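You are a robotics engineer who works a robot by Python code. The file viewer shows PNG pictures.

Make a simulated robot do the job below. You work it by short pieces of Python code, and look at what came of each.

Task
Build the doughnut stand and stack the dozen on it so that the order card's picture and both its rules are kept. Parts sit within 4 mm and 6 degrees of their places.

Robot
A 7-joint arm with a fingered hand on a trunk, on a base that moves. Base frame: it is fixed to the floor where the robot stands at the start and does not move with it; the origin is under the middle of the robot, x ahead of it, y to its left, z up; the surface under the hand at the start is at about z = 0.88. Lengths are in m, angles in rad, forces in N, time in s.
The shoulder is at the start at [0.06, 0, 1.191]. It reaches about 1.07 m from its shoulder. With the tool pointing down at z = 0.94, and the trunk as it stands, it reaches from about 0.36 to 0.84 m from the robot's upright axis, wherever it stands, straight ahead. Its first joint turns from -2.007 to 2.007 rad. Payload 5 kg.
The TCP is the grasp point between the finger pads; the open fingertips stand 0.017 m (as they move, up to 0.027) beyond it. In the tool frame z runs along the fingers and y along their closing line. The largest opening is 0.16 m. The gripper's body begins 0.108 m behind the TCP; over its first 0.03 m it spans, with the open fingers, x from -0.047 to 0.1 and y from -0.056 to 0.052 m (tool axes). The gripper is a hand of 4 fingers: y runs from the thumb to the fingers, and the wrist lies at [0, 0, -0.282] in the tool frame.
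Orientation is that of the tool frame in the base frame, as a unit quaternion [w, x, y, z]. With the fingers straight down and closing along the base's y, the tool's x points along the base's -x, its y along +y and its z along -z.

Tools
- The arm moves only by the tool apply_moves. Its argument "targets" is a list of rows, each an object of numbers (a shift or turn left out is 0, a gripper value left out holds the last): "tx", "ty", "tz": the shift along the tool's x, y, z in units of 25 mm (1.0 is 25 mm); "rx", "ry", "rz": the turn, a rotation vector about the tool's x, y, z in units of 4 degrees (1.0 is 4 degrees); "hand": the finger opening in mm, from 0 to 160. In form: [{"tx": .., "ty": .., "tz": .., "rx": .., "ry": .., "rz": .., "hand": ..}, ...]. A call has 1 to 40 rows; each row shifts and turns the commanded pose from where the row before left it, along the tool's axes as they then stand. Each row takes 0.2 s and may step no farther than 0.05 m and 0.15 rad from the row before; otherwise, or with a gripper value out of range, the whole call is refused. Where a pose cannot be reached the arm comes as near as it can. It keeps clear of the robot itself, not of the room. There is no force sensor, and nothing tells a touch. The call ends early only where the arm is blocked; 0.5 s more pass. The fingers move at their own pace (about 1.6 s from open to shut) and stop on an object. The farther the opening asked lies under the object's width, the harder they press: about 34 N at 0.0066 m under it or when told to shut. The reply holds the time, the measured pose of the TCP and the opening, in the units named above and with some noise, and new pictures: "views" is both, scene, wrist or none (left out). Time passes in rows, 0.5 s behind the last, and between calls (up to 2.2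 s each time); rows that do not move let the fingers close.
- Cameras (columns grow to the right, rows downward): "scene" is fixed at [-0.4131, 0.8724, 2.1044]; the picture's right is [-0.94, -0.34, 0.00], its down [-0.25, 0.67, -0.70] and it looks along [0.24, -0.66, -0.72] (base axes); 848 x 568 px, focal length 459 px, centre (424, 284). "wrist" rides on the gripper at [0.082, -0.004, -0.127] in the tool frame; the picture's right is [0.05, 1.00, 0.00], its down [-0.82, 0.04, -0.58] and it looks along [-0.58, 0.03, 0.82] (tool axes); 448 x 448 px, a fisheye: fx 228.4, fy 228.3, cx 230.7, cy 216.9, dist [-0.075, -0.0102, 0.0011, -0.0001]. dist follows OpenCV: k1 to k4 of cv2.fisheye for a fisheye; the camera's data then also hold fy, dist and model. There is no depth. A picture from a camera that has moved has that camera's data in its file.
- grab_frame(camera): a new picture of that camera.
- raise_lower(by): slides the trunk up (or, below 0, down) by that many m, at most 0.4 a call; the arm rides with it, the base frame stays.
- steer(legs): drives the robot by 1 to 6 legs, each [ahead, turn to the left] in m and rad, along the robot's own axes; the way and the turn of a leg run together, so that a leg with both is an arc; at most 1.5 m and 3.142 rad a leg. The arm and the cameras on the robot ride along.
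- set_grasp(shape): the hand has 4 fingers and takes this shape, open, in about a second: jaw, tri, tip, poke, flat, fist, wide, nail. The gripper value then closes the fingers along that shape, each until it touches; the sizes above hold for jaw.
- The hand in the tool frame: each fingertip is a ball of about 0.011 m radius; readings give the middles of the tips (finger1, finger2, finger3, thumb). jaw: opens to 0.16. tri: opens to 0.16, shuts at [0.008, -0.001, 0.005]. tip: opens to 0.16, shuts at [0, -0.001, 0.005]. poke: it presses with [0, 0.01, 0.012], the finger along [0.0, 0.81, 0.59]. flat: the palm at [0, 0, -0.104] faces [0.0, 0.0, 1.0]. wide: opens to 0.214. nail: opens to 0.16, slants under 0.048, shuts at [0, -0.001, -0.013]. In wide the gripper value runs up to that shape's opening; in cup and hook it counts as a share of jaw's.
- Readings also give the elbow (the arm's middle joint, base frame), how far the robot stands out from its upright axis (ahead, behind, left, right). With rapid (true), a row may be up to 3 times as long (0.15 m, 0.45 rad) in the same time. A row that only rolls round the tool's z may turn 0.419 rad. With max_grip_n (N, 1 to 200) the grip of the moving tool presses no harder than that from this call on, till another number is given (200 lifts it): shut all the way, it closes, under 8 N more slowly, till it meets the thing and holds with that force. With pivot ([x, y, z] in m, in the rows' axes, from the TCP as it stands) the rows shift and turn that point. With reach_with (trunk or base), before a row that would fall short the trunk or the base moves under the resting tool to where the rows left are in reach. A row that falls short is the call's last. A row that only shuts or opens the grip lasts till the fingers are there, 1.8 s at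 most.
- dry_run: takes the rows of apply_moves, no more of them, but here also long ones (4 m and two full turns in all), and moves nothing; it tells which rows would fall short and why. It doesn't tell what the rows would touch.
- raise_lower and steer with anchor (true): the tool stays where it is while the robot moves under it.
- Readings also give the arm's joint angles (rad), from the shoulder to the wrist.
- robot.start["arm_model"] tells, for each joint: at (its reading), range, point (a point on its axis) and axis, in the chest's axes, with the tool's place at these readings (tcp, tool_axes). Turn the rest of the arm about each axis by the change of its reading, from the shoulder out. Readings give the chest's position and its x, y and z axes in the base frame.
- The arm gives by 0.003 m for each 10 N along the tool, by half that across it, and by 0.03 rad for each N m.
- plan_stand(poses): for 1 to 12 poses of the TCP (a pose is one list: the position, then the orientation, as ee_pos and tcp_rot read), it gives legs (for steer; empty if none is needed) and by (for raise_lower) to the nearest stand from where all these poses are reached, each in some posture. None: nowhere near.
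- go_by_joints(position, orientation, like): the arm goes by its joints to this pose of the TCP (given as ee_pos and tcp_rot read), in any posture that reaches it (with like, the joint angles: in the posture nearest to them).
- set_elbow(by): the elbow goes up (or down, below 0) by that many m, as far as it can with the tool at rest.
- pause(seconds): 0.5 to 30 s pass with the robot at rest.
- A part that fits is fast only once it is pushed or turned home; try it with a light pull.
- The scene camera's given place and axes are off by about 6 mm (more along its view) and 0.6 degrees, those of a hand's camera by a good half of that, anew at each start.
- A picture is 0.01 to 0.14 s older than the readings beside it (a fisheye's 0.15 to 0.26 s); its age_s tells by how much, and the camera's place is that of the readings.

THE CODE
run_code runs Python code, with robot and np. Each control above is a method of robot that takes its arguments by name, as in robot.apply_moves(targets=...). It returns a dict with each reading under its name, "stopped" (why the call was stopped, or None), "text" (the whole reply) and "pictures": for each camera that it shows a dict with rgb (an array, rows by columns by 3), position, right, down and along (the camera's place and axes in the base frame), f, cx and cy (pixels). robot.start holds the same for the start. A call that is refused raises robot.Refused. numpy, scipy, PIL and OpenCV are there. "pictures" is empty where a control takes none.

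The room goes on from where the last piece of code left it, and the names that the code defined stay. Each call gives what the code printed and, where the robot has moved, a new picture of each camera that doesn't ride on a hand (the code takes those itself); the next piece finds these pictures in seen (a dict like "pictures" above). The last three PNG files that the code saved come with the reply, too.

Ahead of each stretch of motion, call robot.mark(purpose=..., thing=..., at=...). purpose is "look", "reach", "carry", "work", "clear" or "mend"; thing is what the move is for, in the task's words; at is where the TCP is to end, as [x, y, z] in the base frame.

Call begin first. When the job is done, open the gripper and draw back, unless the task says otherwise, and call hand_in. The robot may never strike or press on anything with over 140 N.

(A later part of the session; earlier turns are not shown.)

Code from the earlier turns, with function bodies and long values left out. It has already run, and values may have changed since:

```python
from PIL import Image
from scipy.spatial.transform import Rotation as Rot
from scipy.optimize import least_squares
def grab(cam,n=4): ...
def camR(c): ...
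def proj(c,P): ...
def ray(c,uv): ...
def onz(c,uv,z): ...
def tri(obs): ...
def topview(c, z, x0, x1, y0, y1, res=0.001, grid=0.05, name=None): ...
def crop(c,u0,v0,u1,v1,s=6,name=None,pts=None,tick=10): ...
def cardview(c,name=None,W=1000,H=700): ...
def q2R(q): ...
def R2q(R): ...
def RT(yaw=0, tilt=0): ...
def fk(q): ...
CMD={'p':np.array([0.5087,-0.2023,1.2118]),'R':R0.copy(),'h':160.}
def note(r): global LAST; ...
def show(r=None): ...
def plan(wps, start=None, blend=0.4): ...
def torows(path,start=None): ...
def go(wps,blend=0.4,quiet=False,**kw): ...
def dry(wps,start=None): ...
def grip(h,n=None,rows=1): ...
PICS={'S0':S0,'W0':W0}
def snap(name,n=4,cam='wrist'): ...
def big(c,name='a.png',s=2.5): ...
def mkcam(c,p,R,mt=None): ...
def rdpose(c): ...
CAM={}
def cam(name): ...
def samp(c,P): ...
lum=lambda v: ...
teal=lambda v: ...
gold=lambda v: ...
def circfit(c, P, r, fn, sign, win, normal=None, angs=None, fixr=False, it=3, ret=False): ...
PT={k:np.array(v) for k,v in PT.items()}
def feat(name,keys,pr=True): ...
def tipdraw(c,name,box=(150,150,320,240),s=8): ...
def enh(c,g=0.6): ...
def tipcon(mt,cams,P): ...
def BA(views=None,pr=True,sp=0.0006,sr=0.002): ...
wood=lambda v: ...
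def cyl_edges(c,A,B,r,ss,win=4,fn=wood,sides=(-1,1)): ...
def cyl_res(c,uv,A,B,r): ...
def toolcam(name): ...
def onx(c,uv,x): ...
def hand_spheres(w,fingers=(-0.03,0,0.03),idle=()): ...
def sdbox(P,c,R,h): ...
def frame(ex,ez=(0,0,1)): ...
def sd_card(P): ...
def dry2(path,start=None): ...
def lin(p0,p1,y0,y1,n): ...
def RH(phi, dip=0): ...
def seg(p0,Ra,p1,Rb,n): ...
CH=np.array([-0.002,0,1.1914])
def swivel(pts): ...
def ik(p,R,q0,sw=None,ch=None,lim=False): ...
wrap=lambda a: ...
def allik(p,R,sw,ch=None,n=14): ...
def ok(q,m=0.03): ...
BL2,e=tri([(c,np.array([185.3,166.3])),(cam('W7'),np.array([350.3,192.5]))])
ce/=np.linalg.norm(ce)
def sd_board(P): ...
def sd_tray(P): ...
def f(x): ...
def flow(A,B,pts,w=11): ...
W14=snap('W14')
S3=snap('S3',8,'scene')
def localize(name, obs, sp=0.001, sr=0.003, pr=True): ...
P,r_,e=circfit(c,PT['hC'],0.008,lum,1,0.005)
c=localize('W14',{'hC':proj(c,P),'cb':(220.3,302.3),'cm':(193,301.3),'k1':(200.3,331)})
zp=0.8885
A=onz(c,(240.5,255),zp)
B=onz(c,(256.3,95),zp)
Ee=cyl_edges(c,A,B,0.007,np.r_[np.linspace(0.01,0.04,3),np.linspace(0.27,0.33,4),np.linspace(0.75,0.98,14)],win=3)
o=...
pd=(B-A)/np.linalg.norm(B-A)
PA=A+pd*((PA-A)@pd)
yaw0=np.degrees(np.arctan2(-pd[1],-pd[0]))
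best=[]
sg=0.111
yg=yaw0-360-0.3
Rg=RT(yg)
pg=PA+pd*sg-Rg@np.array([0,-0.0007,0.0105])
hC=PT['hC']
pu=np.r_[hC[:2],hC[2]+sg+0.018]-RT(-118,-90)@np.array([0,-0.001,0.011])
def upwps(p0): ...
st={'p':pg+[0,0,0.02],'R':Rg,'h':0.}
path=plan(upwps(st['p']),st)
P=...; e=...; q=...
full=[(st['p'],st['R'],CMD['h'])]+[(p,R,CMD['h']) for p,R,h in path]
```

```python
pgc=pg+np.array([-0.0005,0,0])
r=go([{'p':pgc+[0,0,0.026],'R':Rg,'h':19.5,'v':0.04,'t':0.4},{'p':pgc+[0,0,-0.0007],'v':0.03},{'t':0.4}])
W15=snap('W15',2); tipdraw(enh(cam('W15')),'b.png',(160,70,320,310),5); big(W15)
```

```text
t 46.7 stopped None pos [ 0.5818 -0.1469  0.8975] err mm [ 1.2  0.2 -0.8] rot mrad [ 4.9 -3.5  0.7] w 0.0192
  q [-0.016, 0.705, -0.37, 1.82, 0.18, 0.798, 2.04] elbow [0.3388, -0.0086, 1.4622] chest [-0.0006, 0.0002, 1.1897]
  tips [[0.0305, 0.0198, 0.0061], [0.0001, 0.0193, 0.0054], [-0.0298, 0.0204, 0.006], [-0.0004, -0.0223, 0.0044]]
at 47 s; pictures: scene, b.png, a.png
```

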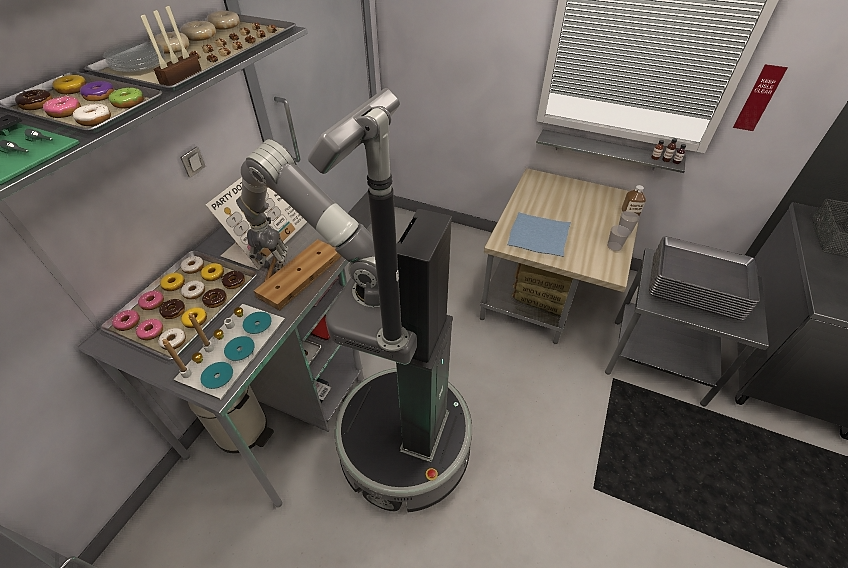

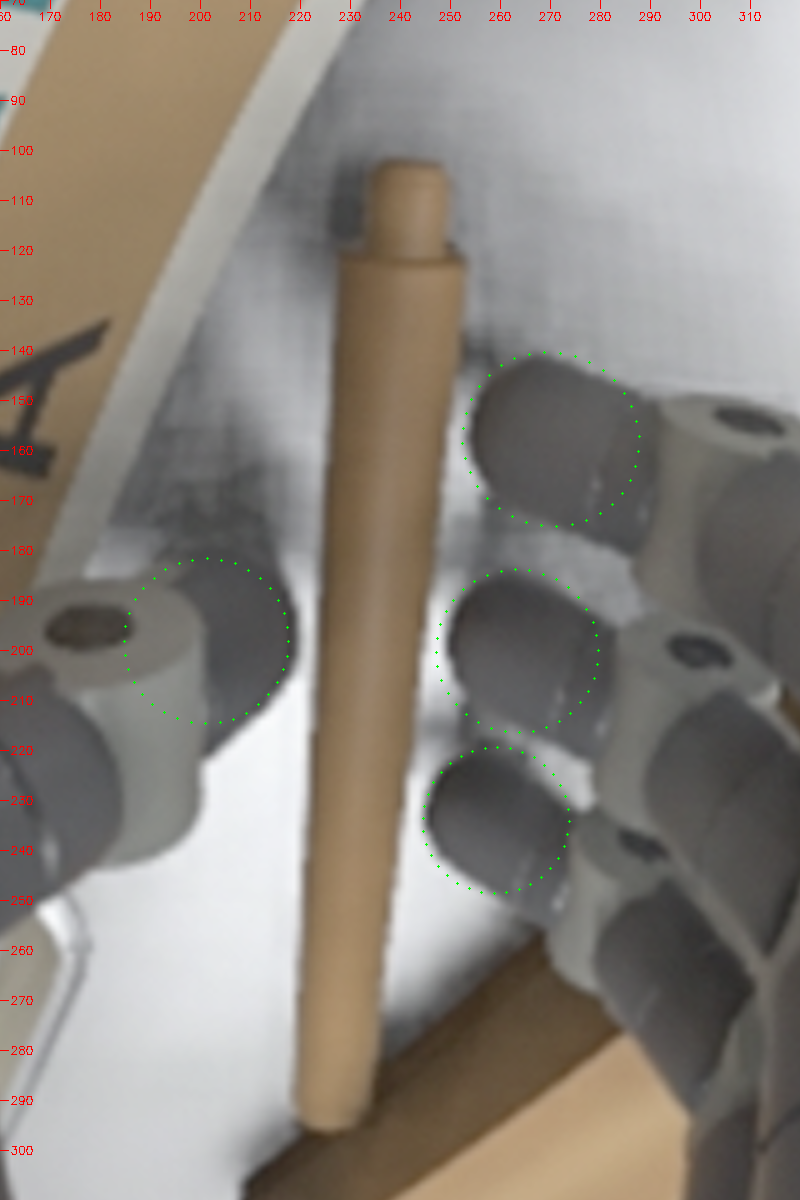

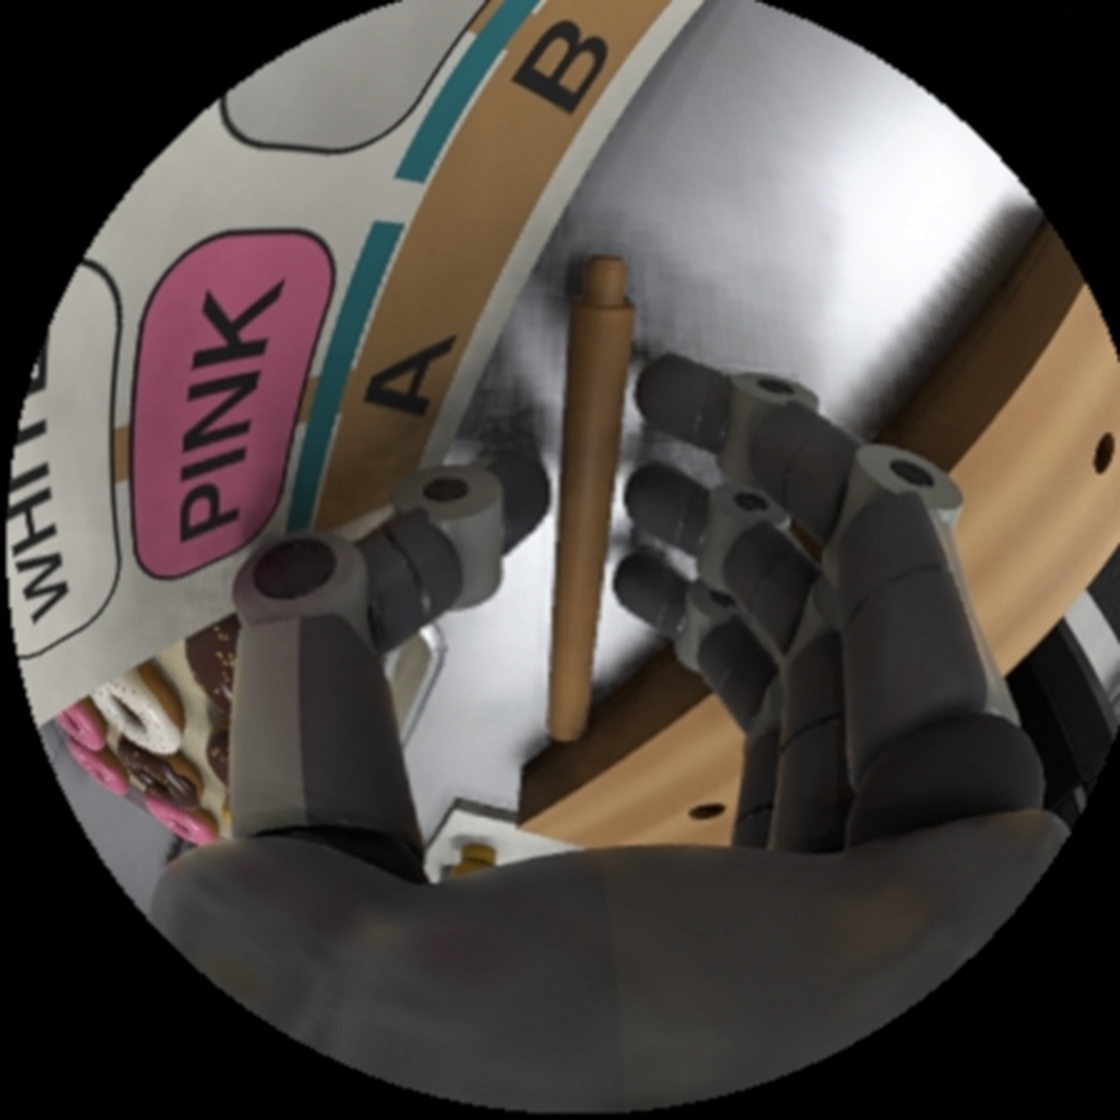

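```python
r=go([{'p':CMD['p']+[0,0,-0.002],'t':0.2},{'t':0.2}],blend=0.0001)
W16=snap('W16',2)
pts=np.array([[283,324.5],[441,181],[209,330],[183,320],[170,150],[116,205],[252,122],[249,104]],float)
print(flow(W15,W16,pts,15))
c9=cam('W15'); c2=dict(c9,position=c9['position']+[0,0,-0.001]); print(proj(c2,onz(c9,pts,0.905))-pts)
```

```text
t 47.4 stopped None pos [ 0.5818 -0.1469  0.8974] err mm [1.2 0.2 1.1] rot mrad [ 3.7 -5.1  0.7] w 0.0196
  q [-0.016, 0.707, -0.37, 1.82, 0.18, 0.798, 2.04] elbow [0.3388, -0.0086, 1.4622] chest [-0.0008, 0.0002, 1.1898]
  tips [[0.0305, 0.0198, 0.0061], [0.0001, 0.0193, 0.0054], [-0.0298, 0.0204, 0.006], [-0.0004, -0.0223, 0.0044]]
[[ 0.1767  0.1695]
 [ 0.1625  0.1252]
 [-0.08    0.3136]
 [-0.201   0.2148]
 [ 0.0254 -0.0545]
 [-0.3054  0.3001]
 [ 0.1866 -0.1023]
 [ 1.4081  0.1337]]
[[ 0.0907  0.7127]
 [ 0.5577  0.5403]
 [-0.0496  0.7036]
 [-0.1078  0.7359]
 [-0.4534  0.5778]
 [-0.566   0.794 ]
 [ 0.1507  0.3632]
 [ 0.1309  0.2108]]
at 47 s; pictures: scene
```

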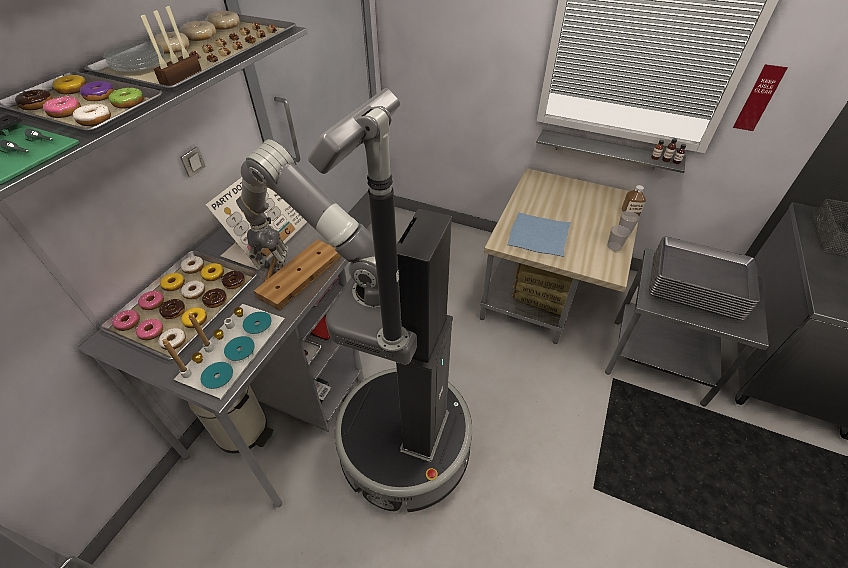

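```python
def keep(name,r):
    c=dict(r['pictures']['wrist']); c['read']={k:v for k,v in r.items() if k!='pictures'}; c['cmd']=dict(CMD); PICS[name]=c; return c
r=go([{'p':[CMD['p'][0],CMD['p'][1],0.8982],'t':0.2}],blend=0.0001,quiet=True)
r=robot.apply_moves(targets=[{'hand':0},{'tx':0}],max_grip_n=1.5,views='wrist'); CMD['h']=0.; note(r); show(r); Wa=keep('W17',r)
r=go([{'p':CMD['p']+[0,0,0.012],'v':0.03},{'t':0.2}],blend=0.2,views='wrist'); Wb=keep('W18',r)
r=robot.apply_moves(targets=[{'tx':0}]*3,views='wrist'); note(r); show(r); Wc=keep('W19',r)
pts=[(252,122),(228,122),(226,293),(181,195),(292,199),(300,152),(280,238)]
print(flow(Wa,Wb,pts)); print(flow(Wb,Wc,pts))
o=np.hstack([crop(enh(w),165,90,315,305,3) for w in (Wa,Wb,Wc)]); Image.fromarray(o).save('a.png')
```

```text
t 49.2 stopped None pos [ 0.5819 -0.147   0.898 ] err mm [ 1.3  0.1 -0.2] rot mrad [ 5.3 -6.3  3.5] w 0.0104
  q [-0.014, 0.703, -0.37, 1.822, 0.182, 0.794, 2.039] elbow [0.3367, -0.0131, 1.4626] chest [-0.0006, 0.0002, 1.1897]
  tips [[0.0307, 0.0159, 0.0076], [-0.0001, 0.0164, 0.0064], [-0.0297, 0.0159, 0.0074], [0.0002, -0.0195, 0.0038]]
t 50.5 stopped None pos [ 0.5814 -0.1468  0.9105] err mm [0.8 0.3 0.3] rot mrad [ 6.  -1.9  3.5] w 0.0004
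  q [-0.01, 0.682, -0.365, 1.822, 0.152, 0.815, 2.051] elbow [0.3336, -0.0106, 1.467] chest [-0.0008, -0.0008, 1.1913]
  tips [[0.03, 0.0105, 0.0059], [0.0013, 0.011, 0.0058], [-0.0297, 0.0108, 0.0065], [0.0005, -0.0125, 0.0037]]
t 51.3 stopped None pos [ 0.5813 -0.1468  0.9106] err mm [0.7 0.3 0.4] rot mrad [ 4.9 -3.5  0.7] w 0.0
  q [-0.01, 0.682, -0.365, 1.822, 0.152, 0.815, 2.051] elbow [0.3336, -0.0106, 1.467] chest [-0.0009, -0.0008, 1.1913]
  tips [[0.03, 0.0082, 0.0079], [0.0002, 0.011, 0.0076], [-0.0302, 0.0092, 0.0064], [0.0003, -0.0099, 0.0048]]
[[-0.026  -2.4313]
 [-0.4344 -3.2622]
 [-0.1937 -8.2994]
 [ 5.7929  0.7215]
 [-0.0834  0.3238]
 [-1.9579 -0.1932]
 [-1.5039 -0.3059]]
[[ -0.923   -0.24  ]
 [  0.0653  -0.1   ]
 [  0.2664  -0.3339]
 [  9.2306   0.062 ]
 [ -6.6293  -0.7886]
 [-10.5121  -1.5202]
 [ -5.4216  -0.205 ]]
at 51 s; pictures: scene, a.png
```

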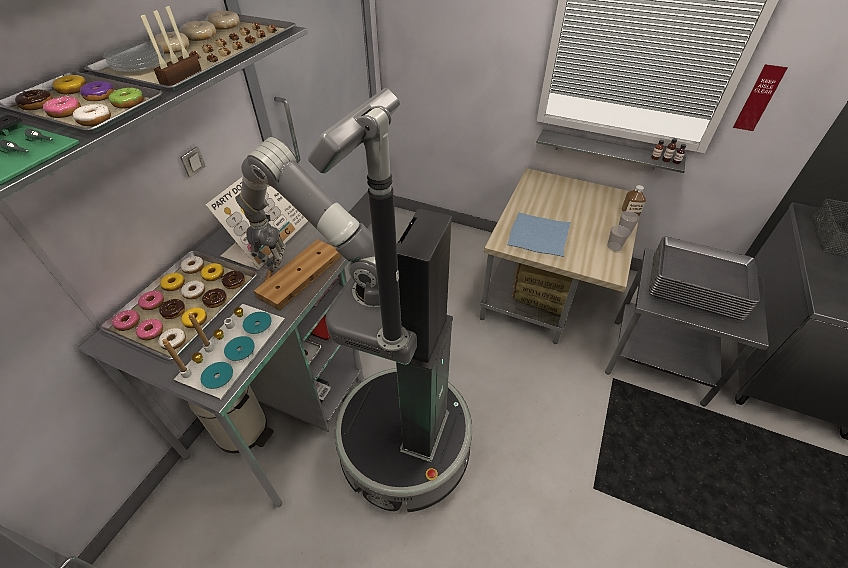

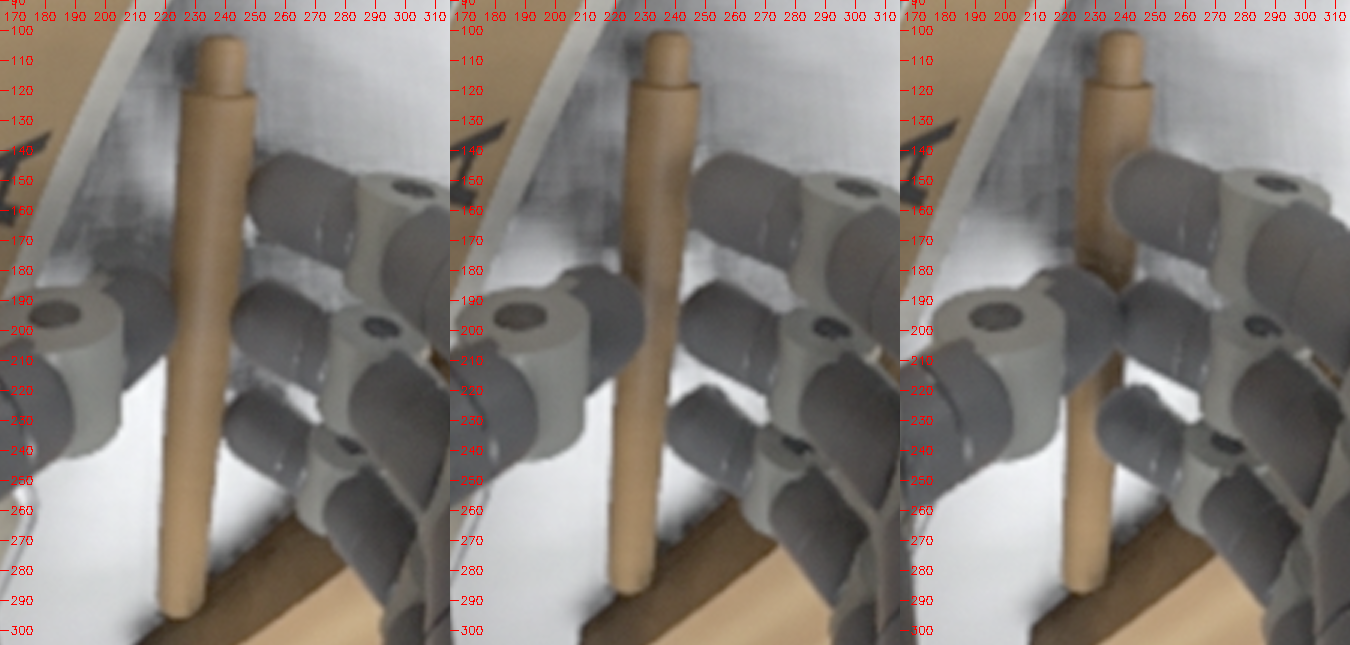

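```python
c=cam('W7')
print('table edge',onz(c,(168.5,103),0.881),onz(c,(160,145),0.881),onz(c,(151,205),0.881))
c=cam('W1'); print(onz(c,(185.5,39.7),0.881),onz(c,(120,90),0.881),onz(c,(75,160),0.881))
print('card base',onz(cam('W7'),(170,263),0.883),onz(cam('W7'),(262,229),0.883), BL2+ce*0.3)
# drag path
p0=np.array([CMD['p'][0],CMD['p'][1],0.8988])
dw=[{'p':[0.572,-0.21,0.8988],'R':RT(yg-6),'v':0.08},{'p':[0.557,-0.31,0.8988],'R':RT(yg-14),'v':0.1},{'p':[0.543,-0.415,0.8988],'R':RT(yg-15),'v':0.1}]
st={'p':p0,'R':Rg,'h':0.}
for p,R,h in plan(dw,st):
    hs=hand_spheres(0.013); ext=np.array([[-sg,0,0.0105,0.007],[0.05,0,0.0105,0.007],[0.064,0,0.0105,0.0045]]); 
    P=p+hs[:,:3]@R.T; Pe=p+ext[:,:3]@R.T
    print(p,[round(float((f_(P)-hs[:,3]).min()*1000)) for f_ in (sd_board,sd_card)],[round(float((f_(Pe)-ext[:,3]).min()*1000)) for f_ in (sd_board,sd_card)])
pn=np.array([0.543,-0.415,0.8988])-RT(yg-15)[:,0]*0.024; hs=hand_spheres(0.026,(0,),(-0.03,0.03)); P=pn+hs[:,:3]@RT(yg-15).T
print('nail',pn,[round(float((f_(P)-hs[:,3]).min()*1000)) for f_ in (sd_board,sd_card)],P[[18,36]])
print(dry2([(p0,Rg,0.)]+plan(dw,st)))
```

```text
table edge [ 0.3339 -0.3055  0.881 ] [ 0.3813 -0.3571  0.881 ] [ 0.4587 -0.4443  0.881 ]
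[ 0.3358 -0.3054  0.881 ] [ 0.4374 -0.4479  0.881 ] [ 0.5982 -0.6097  0.881 ]
card base [ 0.5911 -0.5118  0.883 ] [ 0.6078 -0.2985  0.883 ] [ 0.5953 -0.4138  0.8813]
[ 0.5801 -0.1511  0.8988] [3, 2] [1, 12]
[ 0.5785 -0.1623  0.8988] [4, 2] [4, 13]
[ 0.5765 -0.1774  0.8988] [6, 2] [8, 15]
[ 0.5744 -0.1925  0.8988] [7, 2] [12, 17]
[ 0.5722 -0.2084  0.8988] [9, 3] [16, 19]
[ 0.5696 -0.226   0.8988] [10, 3] [20, 21]
[ 0.5668 -0.2448  0.8988] [12, 4] [24, 23]
[ 0.5639 -0.2637  0.8988] [13, 4] [28, 26]
[ 0.5611 -0.2826  0.8988] [15, 5] [33, 28]
[ 0.5583 -0.3015  0.8988] [16, 5] [37, 30]
[ 0.5556 -0.3204  0.8988] [18, 6] [40, 32]
[ 0.5531 -0.3393  0.8988] [20, 7] [42, 33]
[ 0.5506 -0.3582  0.8988] [22, 7] [44, 34]
[ 0.548  -0.3772  0.8988] [30, 8] [46, 34]
[ 0.5455 -0.3961  0.8988] [43, 8] [49, 35]
[ 0.5437 -0.41    0.8988] [55, 9] [50, 36]
[ 0.543  -0.415   0.8988] [59, 9] [51, 36]
nail [ 0.5417 -0.391   0.8988] [44, 10] [[ 0.4183 -0.3675  0.9108]
 [ 0.4215 -0.4274  0.9108]]
every row is in reach
fingertips at the last pose, as now bent (base frame): [[0.537, -0.445, 0.891], [0.532, -0.415, 0.891], [0.533, -0.385, 0.892], [0.553, -0.414, 0.894]]
at 51 s; pictures: scene
```

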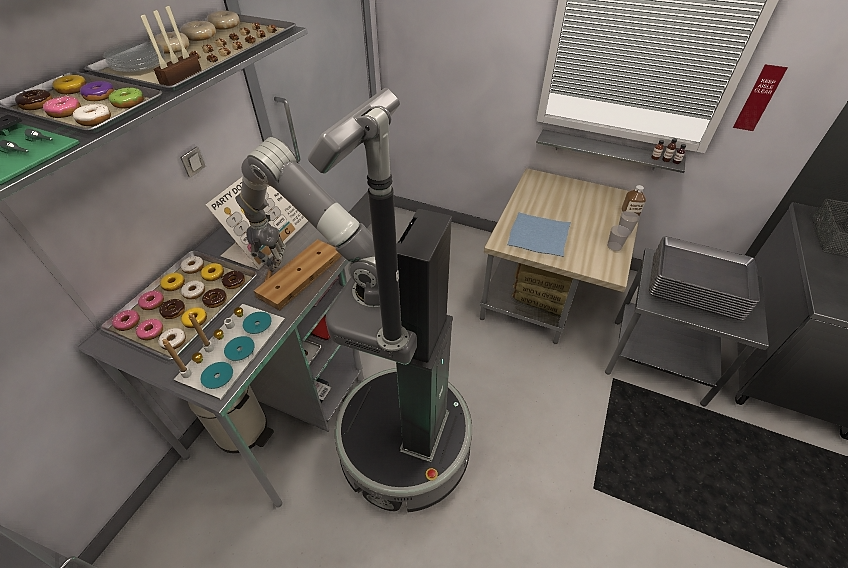

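```python
robot.mark(purpose='mend',thing='post 1, slid to a free patch of table',at=[0.543,-0.392,0.899])
r=go([{'h':20.,'t':0.2},{'t':0.4},{'p':[p0[0]+0.0008,p0[1],0.8986],'v':0.03},{'t':0.2}],blend=0.2,max_grip_n=6,views='wrist'); Wa=keep('W20',r)
r=robot.apply_moves(targets=[{'hand':0},{'tx':0}],max_grip_n=6,views='wrist'); CMD['h']=0.; note(r); show(r); Wb=keep('W21',r)
okk=0.008<r['grip_width']<0.015
if okk:
    dw=[{'p':[0.570,-0.21,0.8986],'R':RT(yg-6),'v':0.06},{'p':[0.5535,-0.31,0.8986],'R':RT(yg-14),'v':0.09},{'p':[0.543,-0.392,0.8986],'R':RT(yg-15),'v':0.09},{'t':0.2}]
    r=go(dw,views='wrist')
Wc=keep('W22',r)
o=np.hstack([crop(enh(w),165,90,315,305,3) for w in (Wa,Wb,Wc)]); Image.fromarray(o).save('a.png'); big(Wc,'b.png')
```

```text
t 53.6 stopped None pos [ 0.5827 -0.1466  0.8996] err mm [1.3 0.5 1. ] rot mrad [ 6.5 -4.7  0.7] w 0.0192
  q [-0.003, 0.705, -0.358, 1.817, 0.169, 0.796, 2.049] elbow [0.3379, -0.016, 1.4639] chest [-0.001, -0.0007, 1.1914]
  tips [[0.0303, 0.0202, 0.0062], [-0.0001, 0.0207, 0.0074], [-0.0297, 0.0207, 0.0056], [-0.0003, -0.0236, 0.0041]]
t 54.5 stopped None pos [ 0.583  -0.1469  0.8999] err mm [1.6 0.2 1.3] rot mrad [ 4.9 -3.5  1.9] w 0.009
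  q [-0.003, 0.703, -0.358, 1.819, 0.169, 0.796, 2.049] elbow [0.3379, -0.016, 1.4639] chest [-0.0008, -0.0007, 1.1913]
  tips [[0.0307, 0.0148, 0.0071], [-0.0004, 0.0156, 0.0066], [-0.0295, 0.0152, 0.0062], [0.0004, -0.0191, 0.0048]]
t 58.8 stopped None pos [ 0.5428 -0.3917  0.8989] err mm [-0.2  0.3  0.3] rot mrad [ 2.8  0.1 -0.5] w 0.0092
  q [0.393, 0.876, -0.426, 1.504, 0.168, 1.005, 1.848] elbow [0.3518, -0.1363, 1.4107] chest [-0.001, -0.0007, 1.1913]
  tips [[0.0307, 0.0148, 0.0071], [-0.0004, 0.0156, 0.0066], [-0.0299, 0.0148, 0.0065], [-0.0011, -0.0176, 0.0039]]
at 59 s; pictures: scene, a.png, b.png
```

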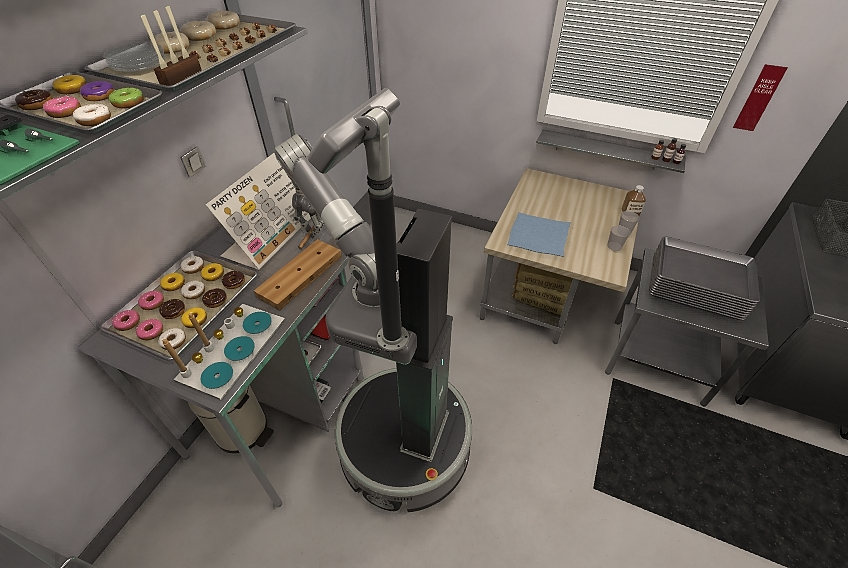

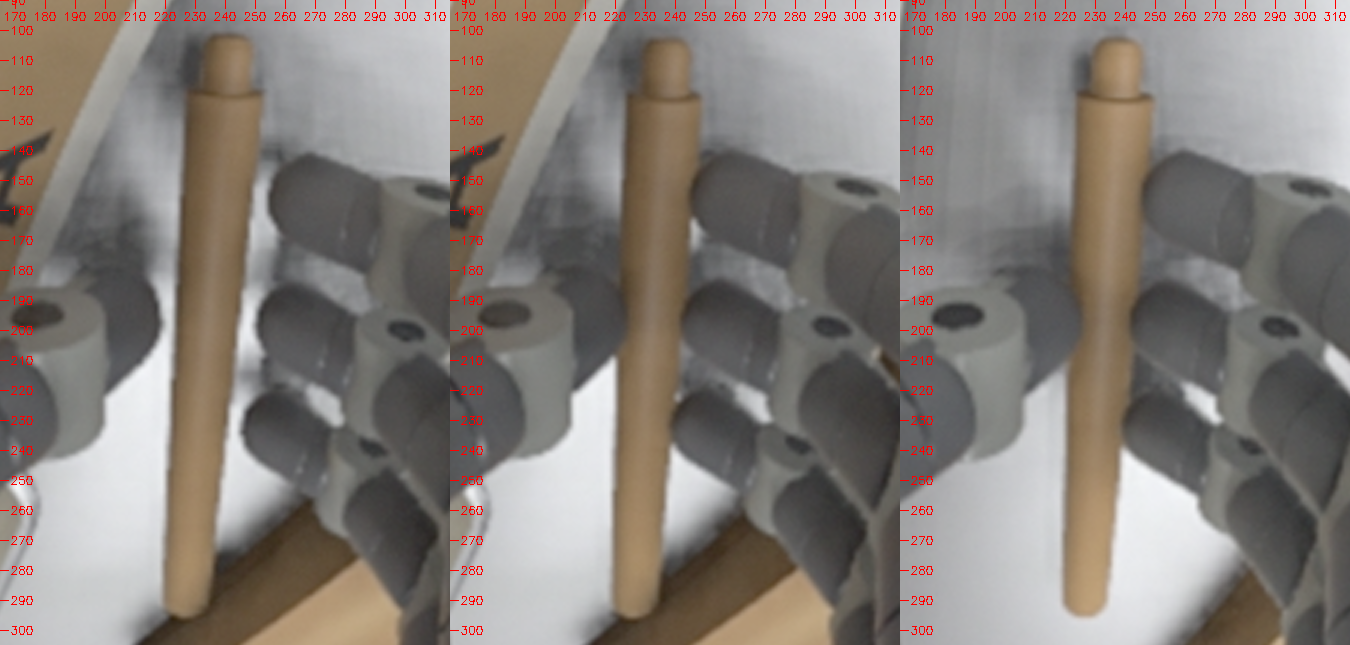

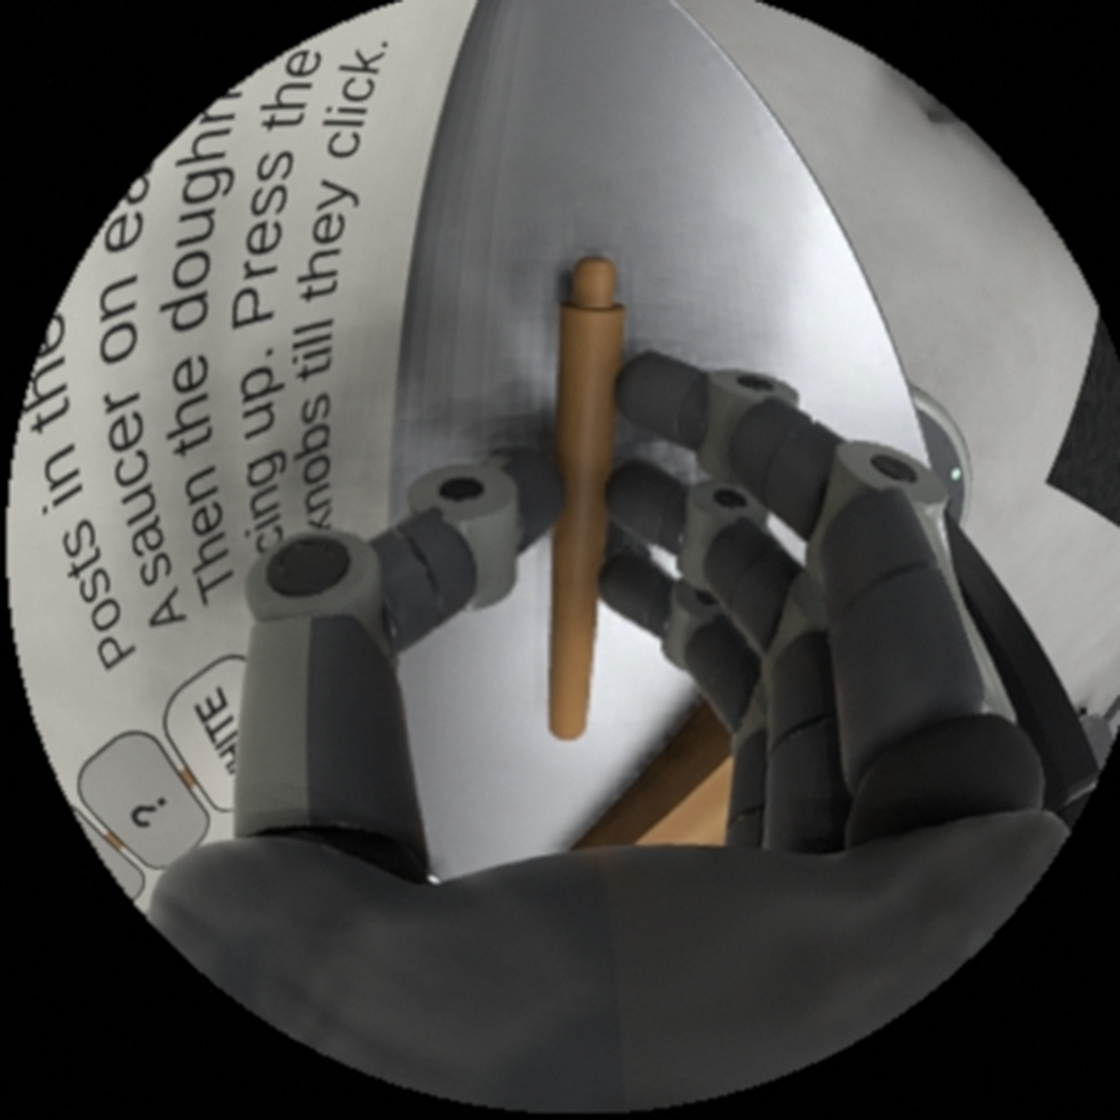

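```python
robot.mark(purpose='mend',thing='post 1, regripped with the nails',at=[0.542,-0.368,0.9])
r=go([{'h':22.,'t':0.2},{'t':0.3},{'p':CMD['p']+[0,0,0.025],'v':0.06},{'p':[0.517,-0.37,0.975],'v':0.12}],blend=0.2,quiet=True)
r=robot.set_grasp(shape='nail'); note(r); CMD['h']=160.; show(r)
r=go([{'h':26.,'t':0.2},{'p':CMD['p']+[0,0,-0.005],'t':1.2},{'p':[0.541,-0.368,0.94],'v':0.06},{'t':0.4}])
W23=snap('W23'); big(W23); tipdraw(enh(cam('W23')),'b.png',(150,110,330,260),7)
```

```text
t 62.6 stopped None pos [ 0.5174 -0.3698  0.9748] err mm [ 0.4  0.2 -0.2] rot mrad [ 2.8  0.1 -0.5] w 0.1599
  q [0.344, 0.688, -0.464, 1.63, 0.08, 1.072, 1.855] elbow [0.3087, -0.1089, 1.4702] chest [0.0003, 0.0004, 1.1923]
  tips [[0.03, 0.123, -0.0136], [-0.0002, 0.0865, 0.008], [-0.0293, 0.1206, -0.0116], [0.0003, -0.0886, 0.0058]]
t 68.7 stopped None pos [ 0.5422 -0.3669  0.9384] err mm [ 1.2  1.1 -1.6] rot mrad [ 2.8  0.1 -0.5] w 0.0261
  q [0.342, 0.78, -0.443, 1.571, 0.124, 1.037, 1.88] elbow [0.336, -0.1169, 1.4441] chest [0.0004, 0.0004, 1.1923]
  tips [[0.0308, 0.1219, -0.0126], [-0.0003, 0.0246, -0.0126], [-0.0303, 0.1244, -0.0153], [0.0002, -0.026, -0.0146]]
at 69 s; pictures: scene, a.png, b.png
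```

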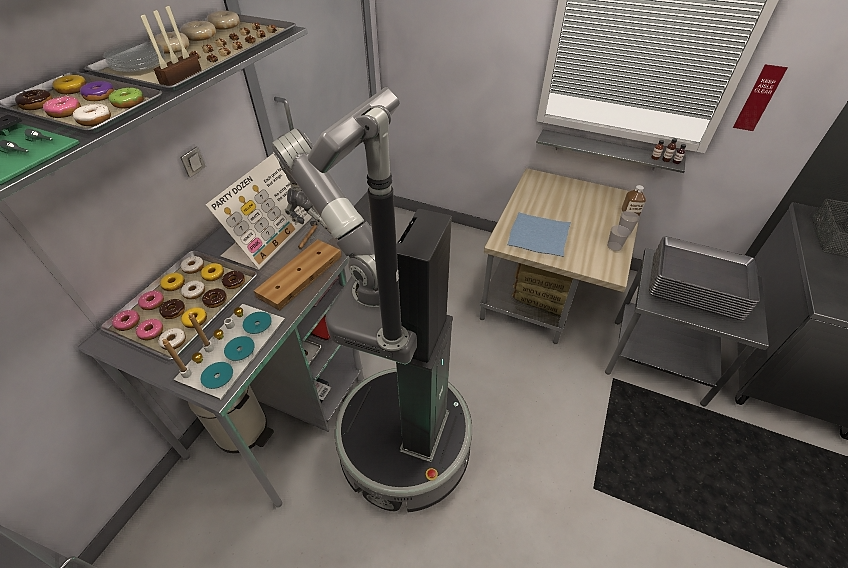

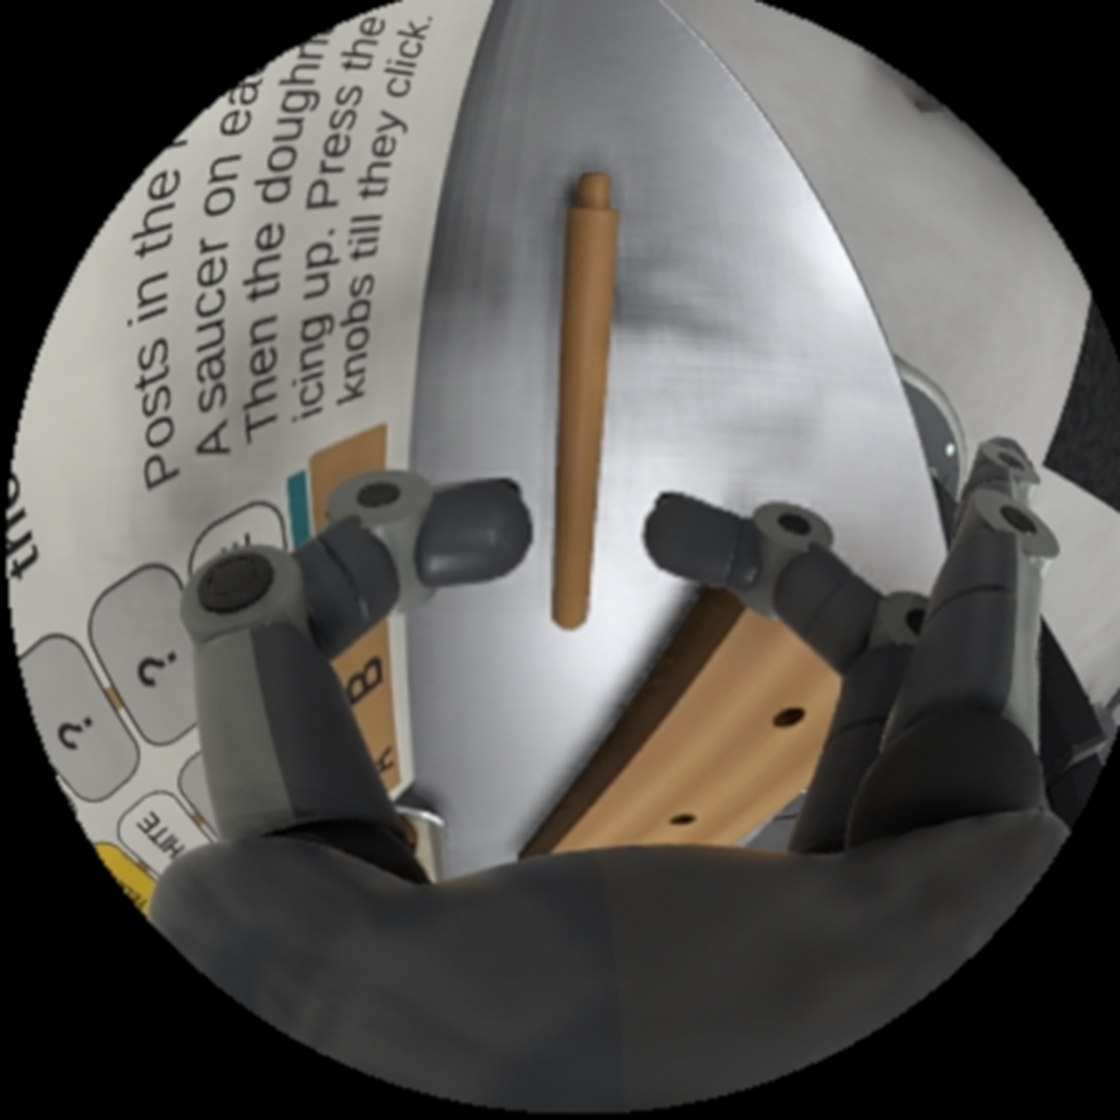

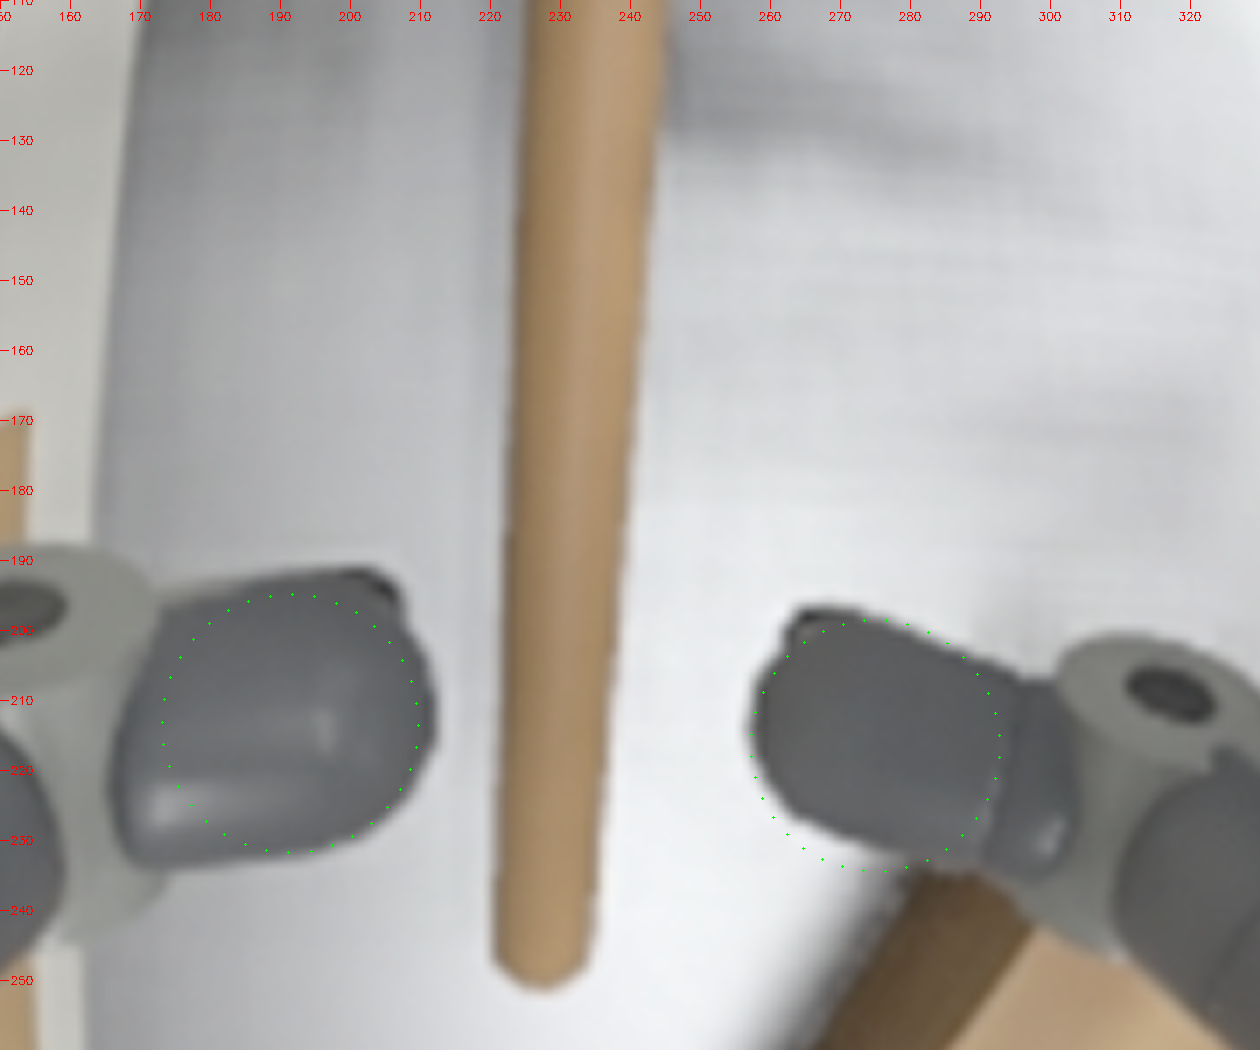

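```python
tc_=toolcam('W23')
for uv,x in [((151,198),0.012),((94,233),0.014),((317.3,209.3),0.011),((368,247),0.011)]: print(uv,onx(tc_,uv,x))
c=cam('W23'); ob={}
for k in ('hB','hC'):
    P,r_,e=circfit(c,PT[k],0.008,lum,1,0.005); print(k,P-PT[k],r_,e); ob[k]=proj(c,P)
c=localize('W23',ob)
zp=0.8882
A=onz(c,(228,240),zp);B=onz(c,(236.5,90),zp)
Ee=cyl_edges(c,A,B,0.007,np.linspace(0.02,0.98,30),win=3,fn=lambda v:-lum(v)*0+wood(v))
o=least_squares(lambda x:cyl_res(c,Ee,np.r_[x[0],A[1],zp],np.r_[x[1],B[1],zp],x[2]),[A[0],B[0],0.007],loss='cauchy',f_scale=0.3,x_scale=0.001); A[0],B[0]=o.x[:2]; print(A,B,o.x[2])
pd=(B-A)/np.linalg.norm(B-A); PA=onz(c,(227.5,251.7),zp+0.0065); PA=A+pd*((PA-A)@pd); print('bottom',PA,'len',(onz(c,(238,68.7),zp+0.003)-PA)@pd)
yaw0=np.degrees(np.arctan2(-pd[1],-pd[0])); print(yaw0)
print('card base',onz(c,(164,200),0.882),onz(c,(170,112),0.882),onz(c,(196,5),0.882), BL2+ce*0.25)
```

```text
(151, 198) [ 0.012  -0.0489 -0.0183]
(94, 233) [ 0.014  -0.0686 -0.0549]
(317.3, 209.3) [ 0.011   0.0478 -0.0192]
(368, 247) [ 0.011   0.0691 -0.0523]
hB [ 0.0036 -0.0028  0.    ] 0.007099237493619839 0.00015526094685900998
hC [ 0.0035 -0.0006  0.    ] 0.00765492785766179 0.00016127349841046565
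W23 pose d [-2.  -0.6  0.9  1.9  0.9  2.2] res [-0.   0.2  0.2 -0.1]
[ 0.5373 -0.2906  0.8882] [ 0.5469 -0.4364  0.8882] 0.007023289038851325
bottom [ 0.5366 -0.2801  0.8882] len 0.17470593843097373
93.78157609168055
card base [ 0.6036 -0.3278  0.882 ] [ 0.5981 -0.4138  0.882 ] [ 0.5886 -0.5197  0.882 ] [ 0.6    -0.364   0.8813]
at 69 s; pictures: none, as the robot has not moved
```

```python
yg=yaw0-360; Rg=RT(yg); sg=0.086
pg=PA+pd*sg-Rg@np.array([0,-0.0007,0]); pg[2]=0.881
off=CMD['p']-cam('W23')['tcp'][0]; print(pg,off)
pgc=pg+np.r_[off[:2]*0.5,0]
r=go([{'p':pgc+[0,0,0.02],'R':Rg,'h':23.,'v':0.06},{'p':pgc,'v':0.03},{'t':0.3}],views='wrist'); Wa=keep('W24',r)
r=go([{'p':pgc+[0,0,-0.003],'t':0.2},{'t':0.2}],blend=0.0001,views='wrist'); Wb=keep('W25',r)
pts=np.array([[330,315],[160,110],[130,200],[140,240]],float)
print(flow(Wa,Wb,pts,15))
c9=cam('W24'); c2=dict(c9,position=c9['position']+[0,0,-0.001]); print(proj(c2,onz(c9,pts,0.905))-pts)
big(Wb); tipdraw(enh(cam('W25')),'b.png',(150,110,330,300),6)
```

```text
[ 0.5416 -0.3659  0.881 ] [ 0.0008 -0.0005  0.0007]
t 71.4 stopped None pos [ 0.5424 -0.3668  0.8804] err mm [ 0.4 -0.6 -0.6] rot mrad [-1.6  4.2 -1. ] w 0.0235
  q [0.358, 0.871, -0.414, 1.574, 0.197, 0.925, 1.876] elbow [0.3514, -0.1238, 1.412] chest [0.0002, 0.0005, 1.1923]
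  tips [[0.0301, 0.1163, -0.0073], [0.0002, 0.022, -0.0119], [-0.0292, 0.1228, -0.0133], [0.0003, -0.0248, -0.0141]]
t 72.1 stopped None pos [ 0.5424 -0.3659  0.8782] err mm [0.4 0.3 0.2] rot mrad [ 1.5 -1.4  0.5] w 0.0237
  q [0.36, 0.874, -0.41, 1.574, 0.204, 0.92, 1.874] elbow [0.3531, -0.1275, 1.4119] chest [0.0001, 0.0005, 1.1924]
  tips [[0.0304, 0.1255, -0.0151], [0.0002, 0.022, -0.0119], [-0.0292, 0.1228, -0.0133], [-0.0002, -0.0241, -0.0134]]
[[-0.1403  0.5912]
 [-0.6929  4.7697]
 [ 0.0698  0.4886]
 [ 0.4495  0.3773]]
[[ 0.2096  0.7812]
 [-0.6422  0.3234]
 [-0.6249  0.9363]
 [-0.4539  1.0364]]
at 72 s; pictures: scene, a.png, b.png
```

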